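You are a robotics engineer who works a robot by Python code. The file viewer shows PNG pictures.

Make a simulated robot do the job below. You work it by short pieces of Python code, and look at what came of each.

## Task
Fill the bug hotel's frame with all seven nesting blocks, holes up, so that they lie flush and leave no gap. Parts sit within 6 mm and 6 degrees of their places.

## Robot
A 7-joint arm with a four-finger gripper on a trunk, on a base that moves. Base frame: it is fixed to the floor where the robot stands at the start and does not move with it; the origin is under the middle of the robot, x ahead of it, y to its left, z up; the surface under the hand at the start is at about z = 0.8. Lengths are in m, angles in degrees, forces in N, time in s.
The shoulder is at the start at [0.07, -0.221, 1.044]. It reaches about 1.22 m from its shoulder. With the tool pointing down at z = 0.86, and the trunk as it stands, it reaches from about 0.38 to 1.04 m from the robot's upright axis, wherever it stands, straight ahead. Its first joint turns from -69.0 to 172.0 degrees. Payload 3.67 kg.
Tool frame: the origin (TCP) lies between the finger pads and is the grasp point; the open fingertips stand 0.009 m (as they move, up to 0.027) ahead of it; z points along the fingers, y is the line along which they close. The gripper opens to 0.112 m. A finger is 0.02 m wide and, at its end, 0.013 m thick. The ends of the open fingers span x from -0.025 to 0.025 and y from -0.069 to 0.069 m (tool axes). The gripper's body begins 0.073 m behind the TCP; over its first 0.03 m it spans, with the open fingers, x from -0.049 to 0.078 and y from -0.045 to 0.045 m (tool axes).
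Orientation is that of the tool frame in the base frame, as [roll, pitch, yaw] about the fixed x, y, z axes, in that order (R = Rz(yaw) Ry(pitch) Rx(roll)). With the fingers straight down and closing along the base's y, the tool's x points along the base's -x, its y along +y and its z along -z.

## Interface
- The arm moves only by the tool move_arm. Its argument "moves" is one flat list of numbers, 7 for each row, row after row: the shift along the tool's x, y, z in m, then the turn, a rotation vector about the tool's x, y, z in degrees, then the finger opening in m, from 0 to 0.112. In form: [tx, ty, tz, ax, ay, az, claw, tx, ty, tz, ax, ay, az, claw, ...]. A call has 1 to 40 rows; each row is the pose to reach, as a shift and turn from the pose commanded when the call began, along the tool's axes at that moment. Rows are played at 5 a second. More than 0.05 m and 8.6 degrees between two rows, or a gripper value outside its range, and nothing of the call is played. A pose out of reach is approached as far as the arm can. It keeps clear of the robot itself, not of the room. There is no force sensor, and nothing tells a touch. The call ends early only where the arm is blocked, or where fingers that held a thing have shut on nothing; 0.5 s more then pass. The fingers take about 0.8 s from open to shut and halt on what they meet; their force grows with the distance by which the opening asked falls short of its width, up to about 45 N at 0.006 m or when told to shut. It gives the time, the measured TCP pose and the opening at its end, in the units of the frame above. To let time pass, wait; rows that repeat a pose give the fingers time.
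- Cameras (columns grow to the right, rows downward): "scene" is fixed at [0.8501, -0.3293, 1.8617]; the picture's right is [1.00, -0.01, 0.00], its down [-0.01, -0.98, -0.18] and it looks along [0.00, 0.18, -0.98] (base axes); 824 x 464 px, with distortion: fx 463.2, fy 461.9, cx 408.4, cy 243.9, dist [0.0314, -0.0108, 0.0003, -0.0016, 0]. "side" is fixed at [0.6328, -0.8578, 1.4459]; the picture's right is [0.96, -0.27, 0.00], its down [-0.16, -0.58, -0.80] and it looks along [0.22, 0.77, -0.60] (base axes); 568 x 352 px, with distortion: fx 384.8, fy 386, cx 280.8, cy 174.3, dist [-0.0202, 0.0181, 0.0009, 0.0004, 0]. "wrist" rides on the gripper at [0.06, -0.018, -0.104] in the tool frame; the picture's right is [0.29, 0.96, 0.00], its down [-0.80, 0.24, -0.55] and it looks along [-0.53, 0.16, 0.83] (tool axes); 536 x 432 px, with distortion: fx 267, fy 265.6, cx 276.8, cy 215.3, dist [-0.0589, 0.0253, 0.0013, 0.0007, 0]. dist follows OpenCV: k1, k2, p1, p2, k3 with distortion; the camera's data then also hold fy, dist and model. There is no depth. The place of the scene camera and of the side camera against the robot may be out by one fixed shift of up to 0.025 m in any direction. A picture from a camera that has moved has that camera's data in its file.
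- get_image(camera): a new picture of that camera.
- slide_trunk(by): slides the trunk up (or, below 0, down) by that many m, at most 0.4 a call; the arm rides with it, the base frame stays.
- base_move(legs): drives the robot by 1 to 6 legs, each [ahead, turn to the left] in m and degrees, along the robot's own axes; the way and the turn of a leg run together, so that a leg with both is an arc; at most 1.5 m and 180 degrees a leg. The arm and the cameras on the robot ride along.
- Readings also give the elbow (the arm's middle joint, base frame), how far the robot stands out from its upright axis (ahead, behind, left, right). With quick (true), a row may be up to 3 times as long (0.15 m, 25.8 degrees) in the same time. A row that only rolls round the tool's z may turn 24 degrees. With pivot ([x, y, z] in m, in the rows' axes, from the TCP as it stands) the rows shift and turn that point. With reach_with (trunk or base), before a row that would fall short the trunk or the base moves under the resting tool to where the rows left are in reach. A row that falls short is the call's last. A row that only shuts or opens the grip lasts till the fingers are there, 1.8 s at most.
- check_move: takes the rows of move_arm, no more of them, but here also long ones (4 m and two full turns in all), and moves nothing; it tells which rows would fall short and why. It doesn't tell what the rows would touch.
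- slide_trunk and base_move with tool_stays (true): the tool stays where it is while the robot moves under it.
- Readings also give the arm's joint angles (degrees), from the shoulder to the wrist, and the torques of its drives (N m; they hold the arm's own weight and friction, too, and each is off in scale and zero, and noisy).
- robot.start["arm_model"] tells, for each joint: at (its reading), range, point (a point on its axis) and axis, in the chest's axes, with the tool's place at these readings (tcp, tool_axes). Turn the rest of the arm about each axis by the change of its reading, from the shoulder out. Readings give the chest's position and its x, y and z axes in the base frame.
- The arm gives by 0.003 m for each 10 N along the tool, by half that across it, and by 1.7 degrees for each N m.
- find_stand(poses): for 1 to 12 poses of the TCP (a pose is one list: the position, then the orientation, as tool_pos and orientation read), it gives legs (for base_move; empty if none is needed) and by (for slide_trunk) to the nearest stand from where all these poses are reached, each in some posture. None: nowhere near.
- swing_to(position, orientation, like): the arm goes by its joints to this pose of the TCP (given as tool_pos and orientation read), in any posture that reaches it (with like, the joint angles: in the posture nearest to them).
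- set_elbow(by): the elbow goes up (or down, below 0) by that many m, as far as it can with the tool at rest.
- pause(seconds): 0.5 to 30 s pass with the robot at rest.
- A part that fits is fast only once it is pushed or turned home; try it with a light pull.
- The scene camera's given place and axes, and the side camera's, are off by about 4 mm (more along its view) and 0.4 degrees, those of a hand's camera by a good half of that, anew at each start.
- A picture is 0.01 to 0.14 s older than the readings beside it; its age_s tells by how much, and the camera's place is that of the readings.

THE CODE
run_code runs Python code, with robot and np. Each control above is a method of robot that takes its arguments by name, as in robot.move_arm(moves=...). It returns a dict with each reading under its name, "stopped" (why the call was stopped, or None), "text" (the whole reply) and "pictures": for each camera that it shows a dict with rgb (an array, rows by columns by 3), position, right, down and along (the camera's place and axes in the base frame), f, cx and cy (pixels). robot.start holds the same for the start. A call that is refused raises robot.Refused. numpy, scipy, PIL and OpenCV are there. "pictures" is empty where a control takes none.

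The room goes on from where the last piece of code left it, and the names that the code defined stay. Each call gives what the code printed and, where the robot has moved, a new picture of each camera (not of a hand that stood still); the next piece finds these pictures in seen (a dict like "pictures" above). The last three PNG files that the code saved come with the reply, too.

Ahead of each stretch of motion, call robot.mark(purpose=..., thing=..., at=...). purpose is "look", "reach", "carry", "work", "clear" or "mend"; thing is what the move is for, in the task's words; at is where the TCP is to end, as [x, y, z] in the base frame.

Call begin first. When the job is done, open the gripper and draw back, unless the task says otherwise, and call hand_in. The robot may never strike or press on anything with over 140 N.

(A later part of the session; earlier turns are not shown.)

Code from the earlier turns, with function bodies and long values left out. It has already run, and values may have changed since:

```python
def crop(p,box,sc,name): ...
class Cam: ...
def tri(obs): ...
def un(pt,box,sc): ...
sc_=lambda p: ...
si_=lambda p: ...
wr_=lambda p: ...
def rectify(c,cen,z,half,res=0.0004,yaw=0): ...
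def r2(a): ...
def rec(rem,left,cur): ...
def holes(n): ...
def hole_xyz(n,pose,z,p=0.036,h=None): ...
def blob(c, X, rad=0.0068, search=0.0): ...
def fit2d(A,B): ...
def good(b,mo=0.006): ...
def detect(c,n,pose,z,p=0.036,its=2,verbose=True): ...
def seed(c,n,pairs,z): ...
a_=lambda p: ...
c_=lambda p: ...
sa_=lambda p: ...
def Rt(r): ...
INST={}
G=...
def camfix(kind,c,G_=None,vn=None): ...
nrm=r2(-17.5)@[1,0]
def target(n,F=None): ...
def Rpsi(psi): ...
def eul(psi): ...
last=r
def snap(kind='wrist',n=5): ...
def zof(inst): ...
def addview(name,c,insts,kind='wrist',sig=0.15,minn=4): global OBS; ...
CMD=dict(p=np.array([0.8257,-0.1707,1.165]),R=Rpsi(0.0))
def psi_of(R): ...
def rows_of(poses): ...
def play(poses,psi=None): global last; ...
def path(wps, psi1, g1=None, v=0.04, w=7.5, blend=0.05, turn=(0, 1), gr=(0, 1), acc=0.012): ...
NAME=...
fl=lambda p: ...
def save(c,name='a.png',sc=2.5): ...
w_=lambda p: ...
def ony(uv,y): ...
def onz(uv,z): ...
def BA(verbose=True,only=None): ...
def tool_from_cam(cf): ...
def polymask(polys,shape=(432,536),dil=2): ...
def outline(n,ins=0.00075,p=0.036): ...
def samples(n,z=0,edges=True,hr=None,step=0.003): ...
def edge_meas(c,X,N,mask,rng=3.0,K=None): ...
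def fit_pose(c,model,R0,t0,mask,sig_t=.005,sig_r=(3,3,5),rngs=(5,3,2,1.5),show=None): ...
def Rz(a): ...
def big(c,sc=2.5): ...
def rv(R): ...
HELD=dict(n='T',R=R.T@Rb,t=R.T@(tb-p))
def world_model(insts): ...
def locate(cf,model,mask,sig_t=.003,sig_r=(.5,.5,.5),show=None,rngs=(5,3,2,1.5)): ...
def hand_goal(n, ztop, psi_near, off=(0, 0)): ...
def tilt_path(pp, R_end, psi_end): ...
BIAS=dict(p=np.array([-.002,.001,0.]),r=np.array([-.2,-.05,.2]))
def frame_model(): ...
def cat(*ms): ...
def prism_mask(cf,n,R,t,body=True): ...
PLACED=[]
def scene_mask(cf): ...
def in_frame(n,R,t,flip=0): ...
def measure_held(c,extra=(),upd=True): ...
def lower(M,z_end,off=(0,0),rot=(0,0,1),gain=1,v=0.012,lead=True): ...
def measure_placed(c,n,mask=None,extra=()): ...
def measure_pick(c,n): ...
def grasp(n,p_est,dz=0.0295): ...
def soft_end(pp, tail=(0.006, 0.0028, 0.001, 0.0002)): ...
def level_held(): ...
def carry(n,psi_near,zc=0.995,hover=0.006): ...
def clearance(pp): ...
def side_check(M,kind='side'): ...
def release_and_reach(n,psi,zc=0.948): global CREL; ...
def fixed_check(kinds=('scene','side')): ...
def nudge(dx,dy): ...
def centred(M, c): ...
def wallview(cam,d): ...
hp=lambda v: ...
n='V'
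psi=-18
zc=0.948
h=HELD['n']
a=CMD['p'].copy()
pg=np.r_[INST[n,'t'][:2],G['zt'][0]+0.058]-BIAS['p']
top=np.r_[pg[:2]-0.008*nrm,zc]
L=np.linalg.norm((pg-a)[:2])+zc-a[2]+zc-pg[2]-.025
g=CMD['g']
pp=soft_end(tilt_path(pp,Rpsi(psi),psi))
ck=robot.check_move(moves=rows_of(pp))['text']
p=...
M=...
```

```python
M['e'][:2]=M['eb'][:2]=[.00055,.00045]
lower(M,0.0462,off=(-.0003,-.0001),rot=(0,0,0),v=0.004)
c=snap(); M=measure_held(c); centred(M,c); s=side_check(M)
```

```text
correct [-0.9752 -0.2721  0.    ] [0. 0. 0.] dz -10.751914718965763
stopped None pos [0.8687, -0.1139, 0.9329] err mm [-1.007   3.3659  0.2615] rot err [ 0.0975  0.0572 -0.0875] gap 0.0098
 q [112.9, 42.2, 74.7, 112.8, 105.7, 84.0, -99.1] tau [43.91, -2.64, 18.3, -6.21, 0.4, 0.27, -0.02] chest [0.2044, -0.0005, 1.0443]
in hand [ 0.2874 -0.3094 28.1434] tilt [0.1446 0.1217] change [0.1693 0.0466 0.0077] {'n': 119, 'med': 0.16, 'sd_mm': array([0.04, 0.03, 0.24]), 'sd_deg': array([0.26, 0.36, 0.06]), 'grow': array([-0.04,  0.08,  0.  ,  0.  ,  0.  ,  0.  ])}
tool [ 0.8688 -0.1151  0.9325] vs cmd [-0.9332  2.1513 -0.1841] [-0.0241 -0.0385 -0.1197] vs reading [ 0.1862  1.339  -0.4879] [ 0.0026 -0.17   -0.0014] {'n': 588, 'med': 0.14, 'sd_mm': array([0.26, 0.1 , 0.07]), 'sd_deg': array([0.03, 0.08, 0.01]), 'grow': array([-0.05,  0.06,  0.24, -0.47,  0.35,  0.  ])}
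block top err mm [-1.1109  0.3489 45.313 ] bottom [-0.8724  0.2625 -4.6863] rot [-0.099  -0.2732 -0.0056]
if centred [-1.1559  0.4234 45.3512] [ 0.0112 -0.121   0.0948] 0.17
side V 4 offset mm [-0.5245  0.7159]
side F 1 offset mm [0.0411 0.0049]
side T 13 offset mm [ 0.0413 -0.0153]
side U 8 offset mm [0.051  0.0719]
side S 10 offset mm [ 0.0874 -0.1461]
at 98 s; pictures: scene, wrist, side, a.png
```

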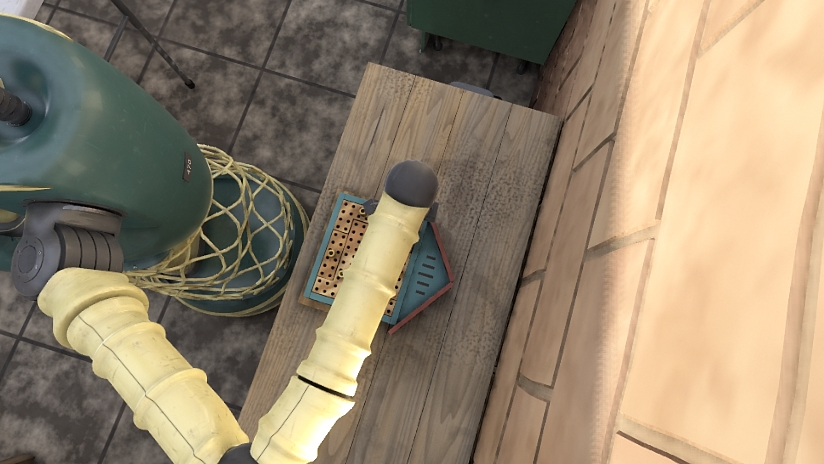

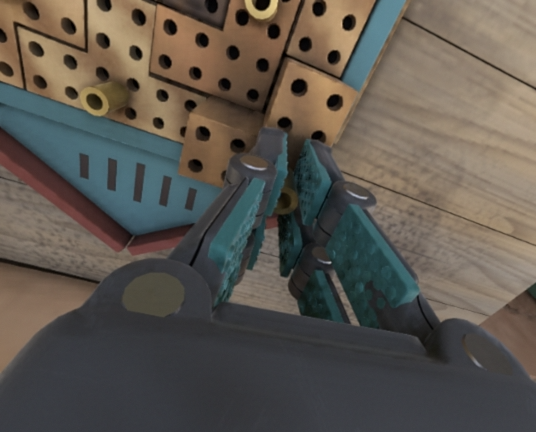

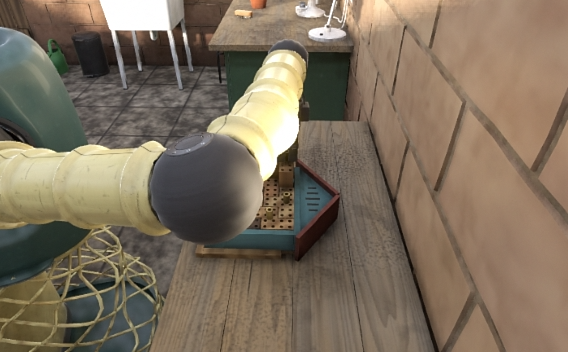

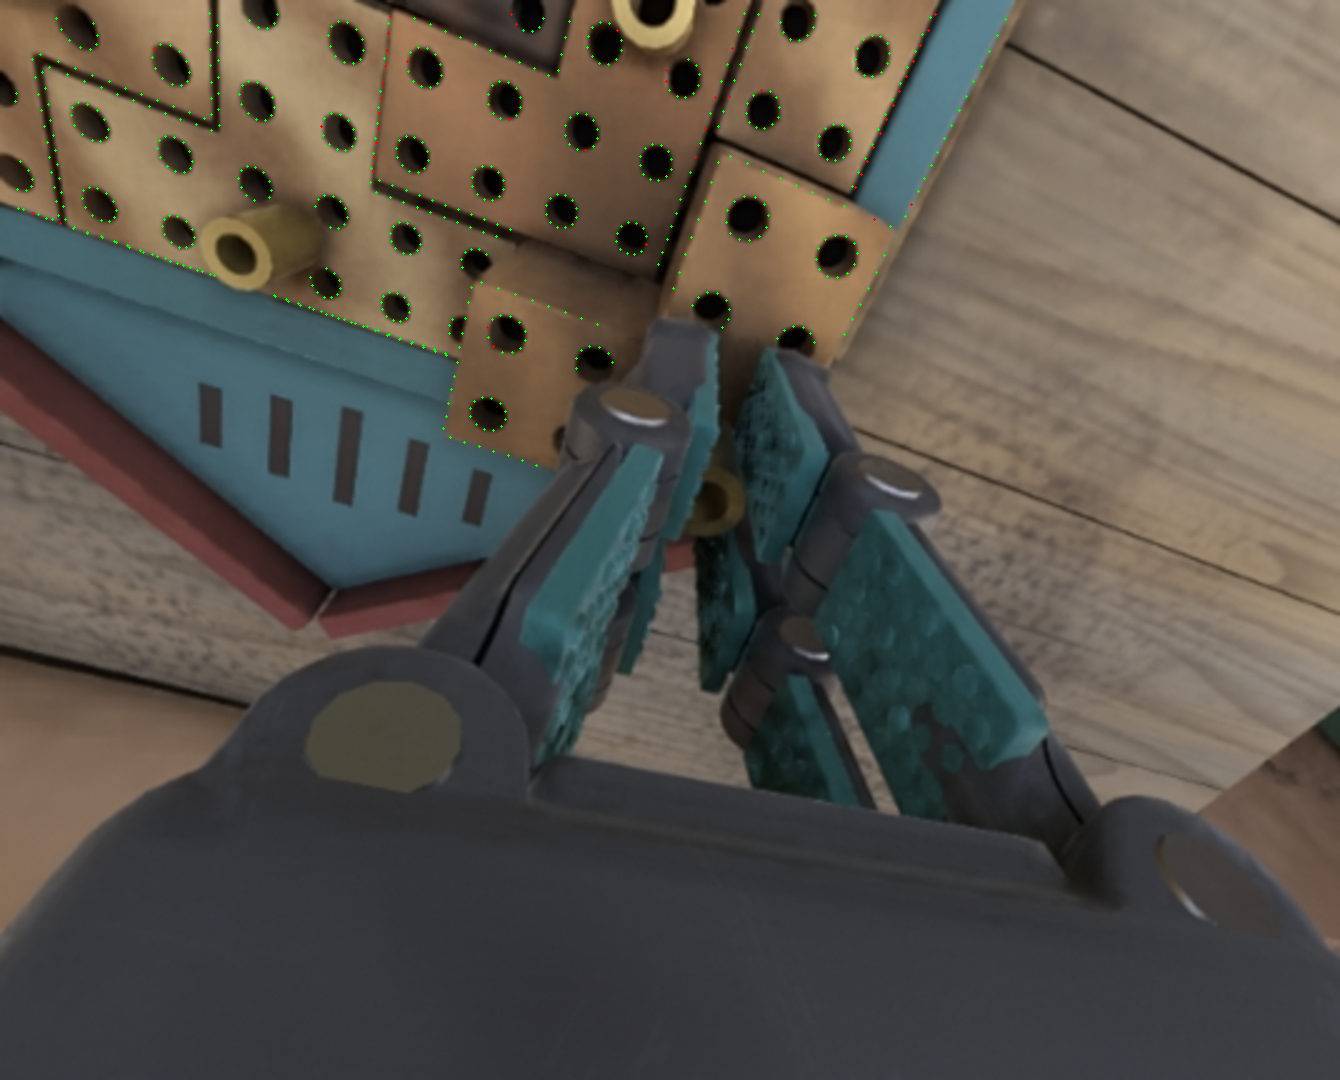

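```python
M['e'][:2]=M['eb'][:2]=[-.0011,.0004]
lower(M,-0.0006,off=(-.0004,0),rot=(0,0,0))
c=snap(); M=measure_held(c); centred(M,c)
```

```text
correct [ 0.5492 -0.5902  0.    ] [0. 0. 0.] dz -45.913028410183585
stopped None pos [0.8702, -0.1156, 0.8872] err mm [-0.0562  2.2561  0.4746] rot err [ 0.0975  0.0572 -0.0875] gap 0.0098
 q [110.5, 42.2, 72.5, 113.8, 102.5, 80.9, -98.5] tau [44.66, -2.5, 18.84, -5.03, 0.37, 0.28, 0.13] chest [0.2042, -0.0005, 1.0443]
in hand [ 0.3258 -0.2959 28.1935] tilt [-0.195   0.1645] change [ 0.0428  0.3398 -0.0728] {'n': 116, 'med': 0.14, 'sd_mm': array([0.04, 0.03, 0.22]), 'sd_deg': array([0.24, 0.32, 0.06]), 'grow': array([-0.03,  0.08,  0.  ,  0.  ,  0.  ,  0.  ])}
tool [ 0.8691 -0.1161  0.8872] vs cmd [-1.1832  1.7438  0.4434] [ 0.0024 -0.0642 -0.0714] vs reading [-0.1172  0.2253 -0.7722] [ 0.0146 -0.1976  0.1479] {'n': 401, 'med': 0.13, 'sd_mm': array([0.15, 0.09, 0.05]), 'sd_deg': array([0.04, 0.06, 0.01]), 'grow': array([-0.09,  0.13, -0.  , -0.3 ,  0.22,  0.  ])}
block top err mm [-0.559  -0.4879 -0.0229] bottom [ -0.5989  -0.6041 -50.0228] rot [-0.133   0.0458  0.1159]
if centred [-0.5675 -0.418   0.0139] [ 0.0452 -0.1361  0.1797] 0.15
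at 99 s; pictures: scene, wrist, side, a.png
```

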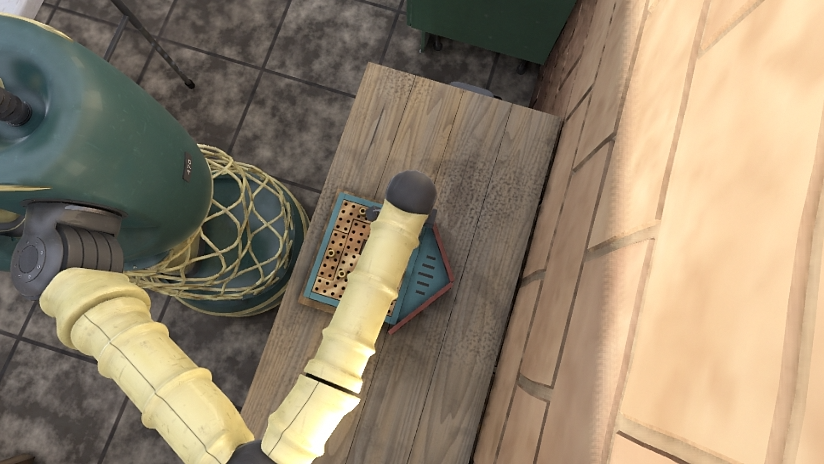

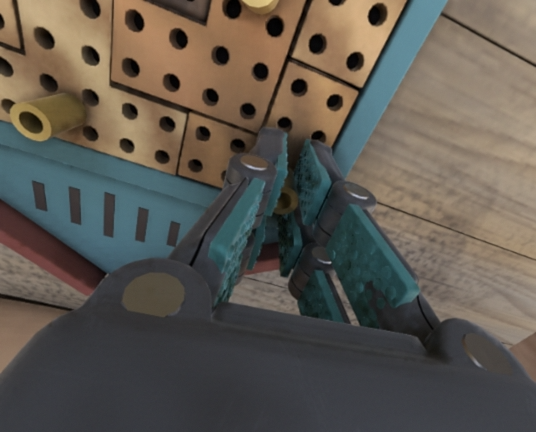

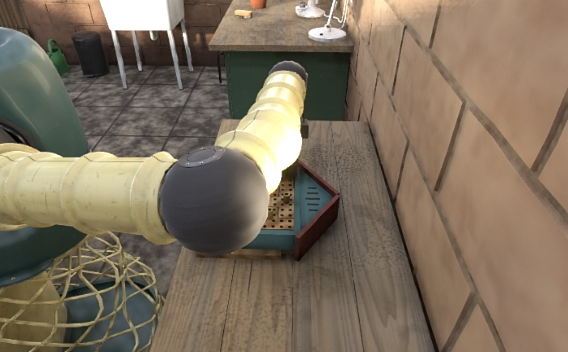

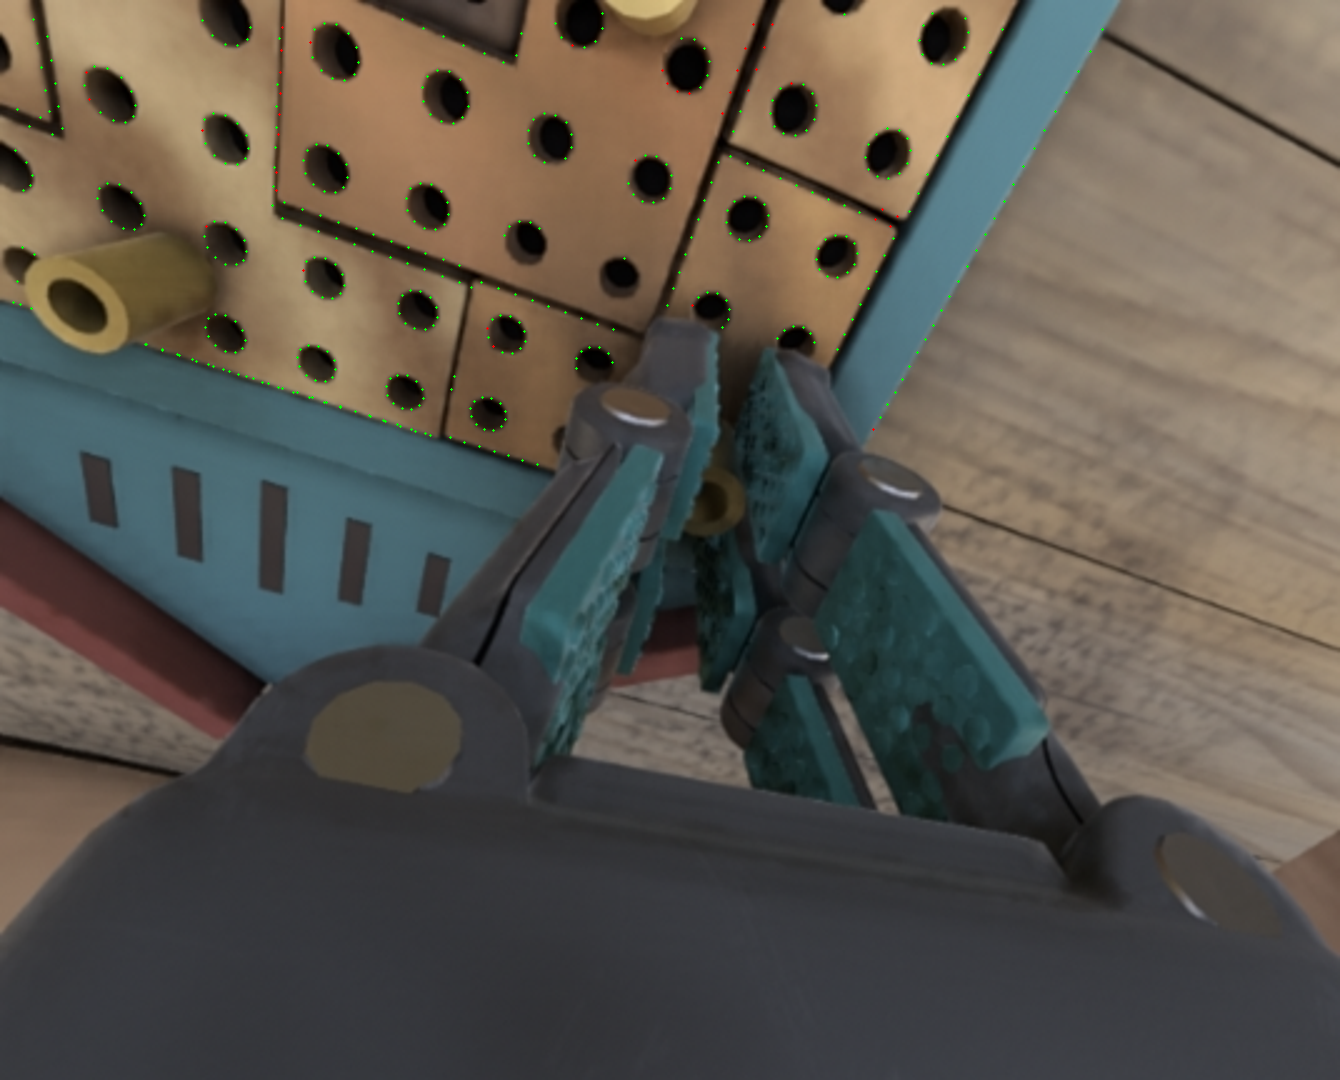

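```python
a=CMD['p'].copy(); g=CMD['g']; CMD['g']=0.03; end=[0.73,-0.17,1.13]
pp=path([[a[0],a[1],0.99],end],CMD['psi'],0.112,blend=[(0.06,0.08)],gr=(0.2,0.9)); CMD['g']=g
pp=[(a,CMD['R'],0.03)]+pp
ck=robot.check_move(moves=rows_of(pp))['text']; print(len(pp),ck)
if 'every row' in ck:
    robot.mark(purpose='clear',thing=NAME['V'],at=end)
    play(pp); PLACED.append('V'); INST['V','p']=target('V'); HELD['n']=None
    c=snap(); cf=camfix('wrist',c)
    c2,info=locate(cf,cat(frame_model(),world_model([('F','t')]+[(k,'p') for k in PLACED])),scene_mask(cf),sig_r=(.1,.1,.2),rngs=(3,2,1.5)); print(info)
    for k in PLACED:
        q=INST[k,'p']; R,t,i2=fit_pose(c2,samples(k,edges=False),Rz(q[2]),np.r_[q[:2],G['zp'][0]],scene_mask(c2),sig_r=(1,1,2),rngs=(2,1.5)); e,er=in_frame(k,R,t); print(k,(e*1e3).round(1),er.round(1),i2['n'])
    fixed_check(); save(c)
```

```text
13 every row is in reach
stopped None pos [0.7302, -0.1694, 1.1297] err mm [ 0.2  0.6 -0.3] rot err [ 0.0523 -0.2174  0.0626] gap 0.1117
 q [129.3, 51.7, 83.8, 121.8, 123.6, 98.0, -95.7] tau [33.42, -9.5, 14.29, -9.09, 0.33, 0.48, 0.04] chest [0.2043, -0.0006, 1.0445]
{'n': 2341, 'med': 0.11, 'sd_mm': array([0.3 , 0.28, 0.12]), 'sd_deg': array([0.04, 0.05, 0.01]), 'grow': array([-0.19, -0.48, -0.38, -1.3 ,  0.33,  0.  ])}
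T [ 1.   0.  -0.2] [ 0.1 -0.4  0. ] 168
U [-0.5 -1.1  0.5] [0.  0.  0.1] 220
L [-1.  -0.2  0.7] [-0.1  0.  -0.2] 172
Z [ 0.2  0.3 -0.5] [-0.3 -0.2 -0. ] 222
S [ 0.7  0.1 -0.4] [-0.  -0.2 -0.1] 172
I [-0.2 -0.3 -0.2] [-0.5 -0.7 -0.1] 132
V [-1.  -0.4  0.8] [ 0.5 -0.1  0.4] 123
scene T 6 from place mm [0.93 0.05] yaw -0.09
scene U 13 from place mm [-0.45 -1.02] yaw -0.01
scene L 6 from place mm [-0.89  0.01] yaw -0.11
scene Z 13 from place mm [0.1  0.22] yaw 0.08
scene S 7 from place mm [0.67 0.2 ] yaw -0.02
scene I 4 from place mm [-0.08 -0.32] yaw 0.12
scene V 5 from place mm [-0.75 -0.42] yaw 0.19
side F 5 from place mm [0.06 0.03] yaw 0.01
side T 10 from place mm [0.96 0.11] yaw 0.07
side U 18 from place mm [-0.28 -1.06] yaw -0.02
side L 10 from place mm [-0.94  0.2 ] yaw -0.14
side Z 15 from place mm [0.21 0.31] yaw 0.01
side S 10 from place mm [0.6  0.31] yaw -0.10
side I 10 from place mm [ 0.06 -0.25] yaw -0.22
side V 8 from place mm [-0.61 -0.33] yaw 0.32
at 102 s; pictures: scene, wrist, side, a.png
```

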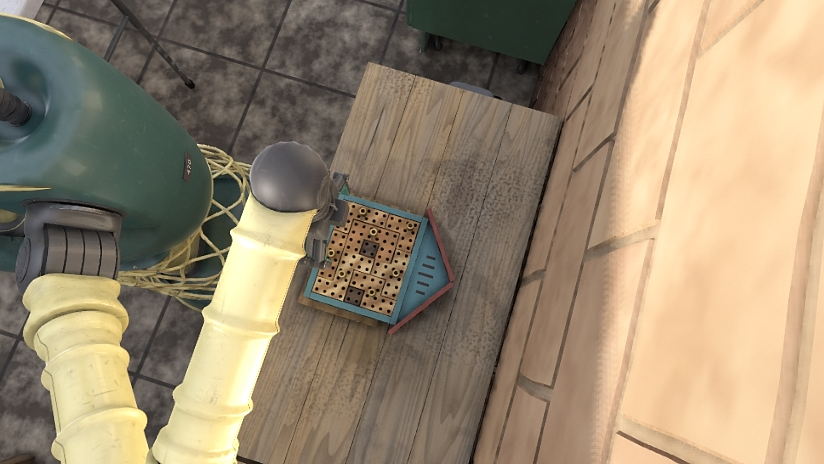

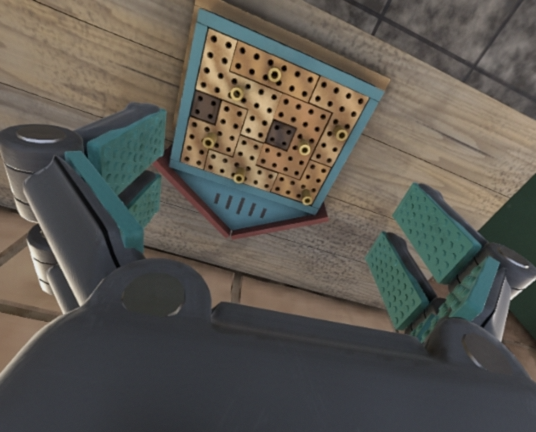

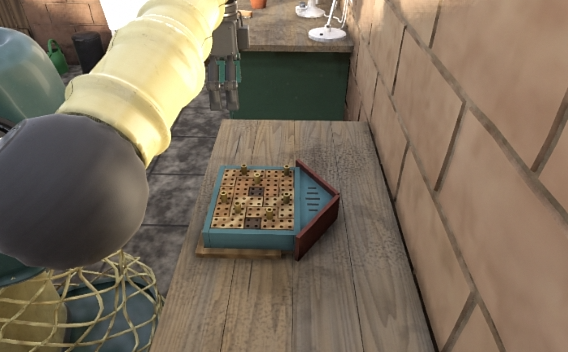

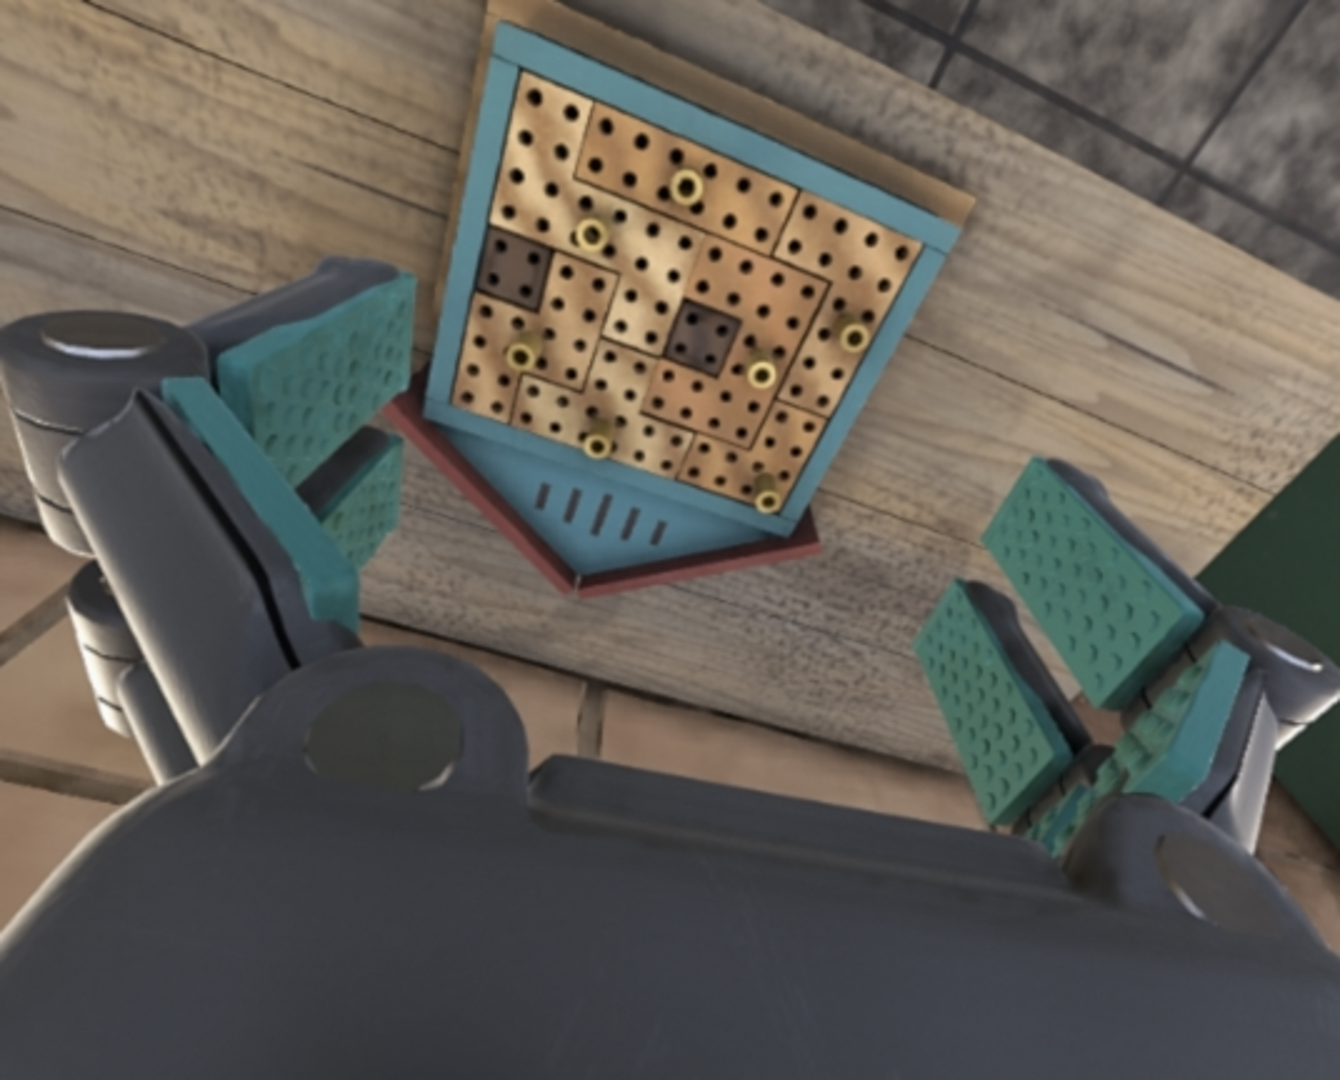

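Request:
hand_in()

```text
Handed in.
```

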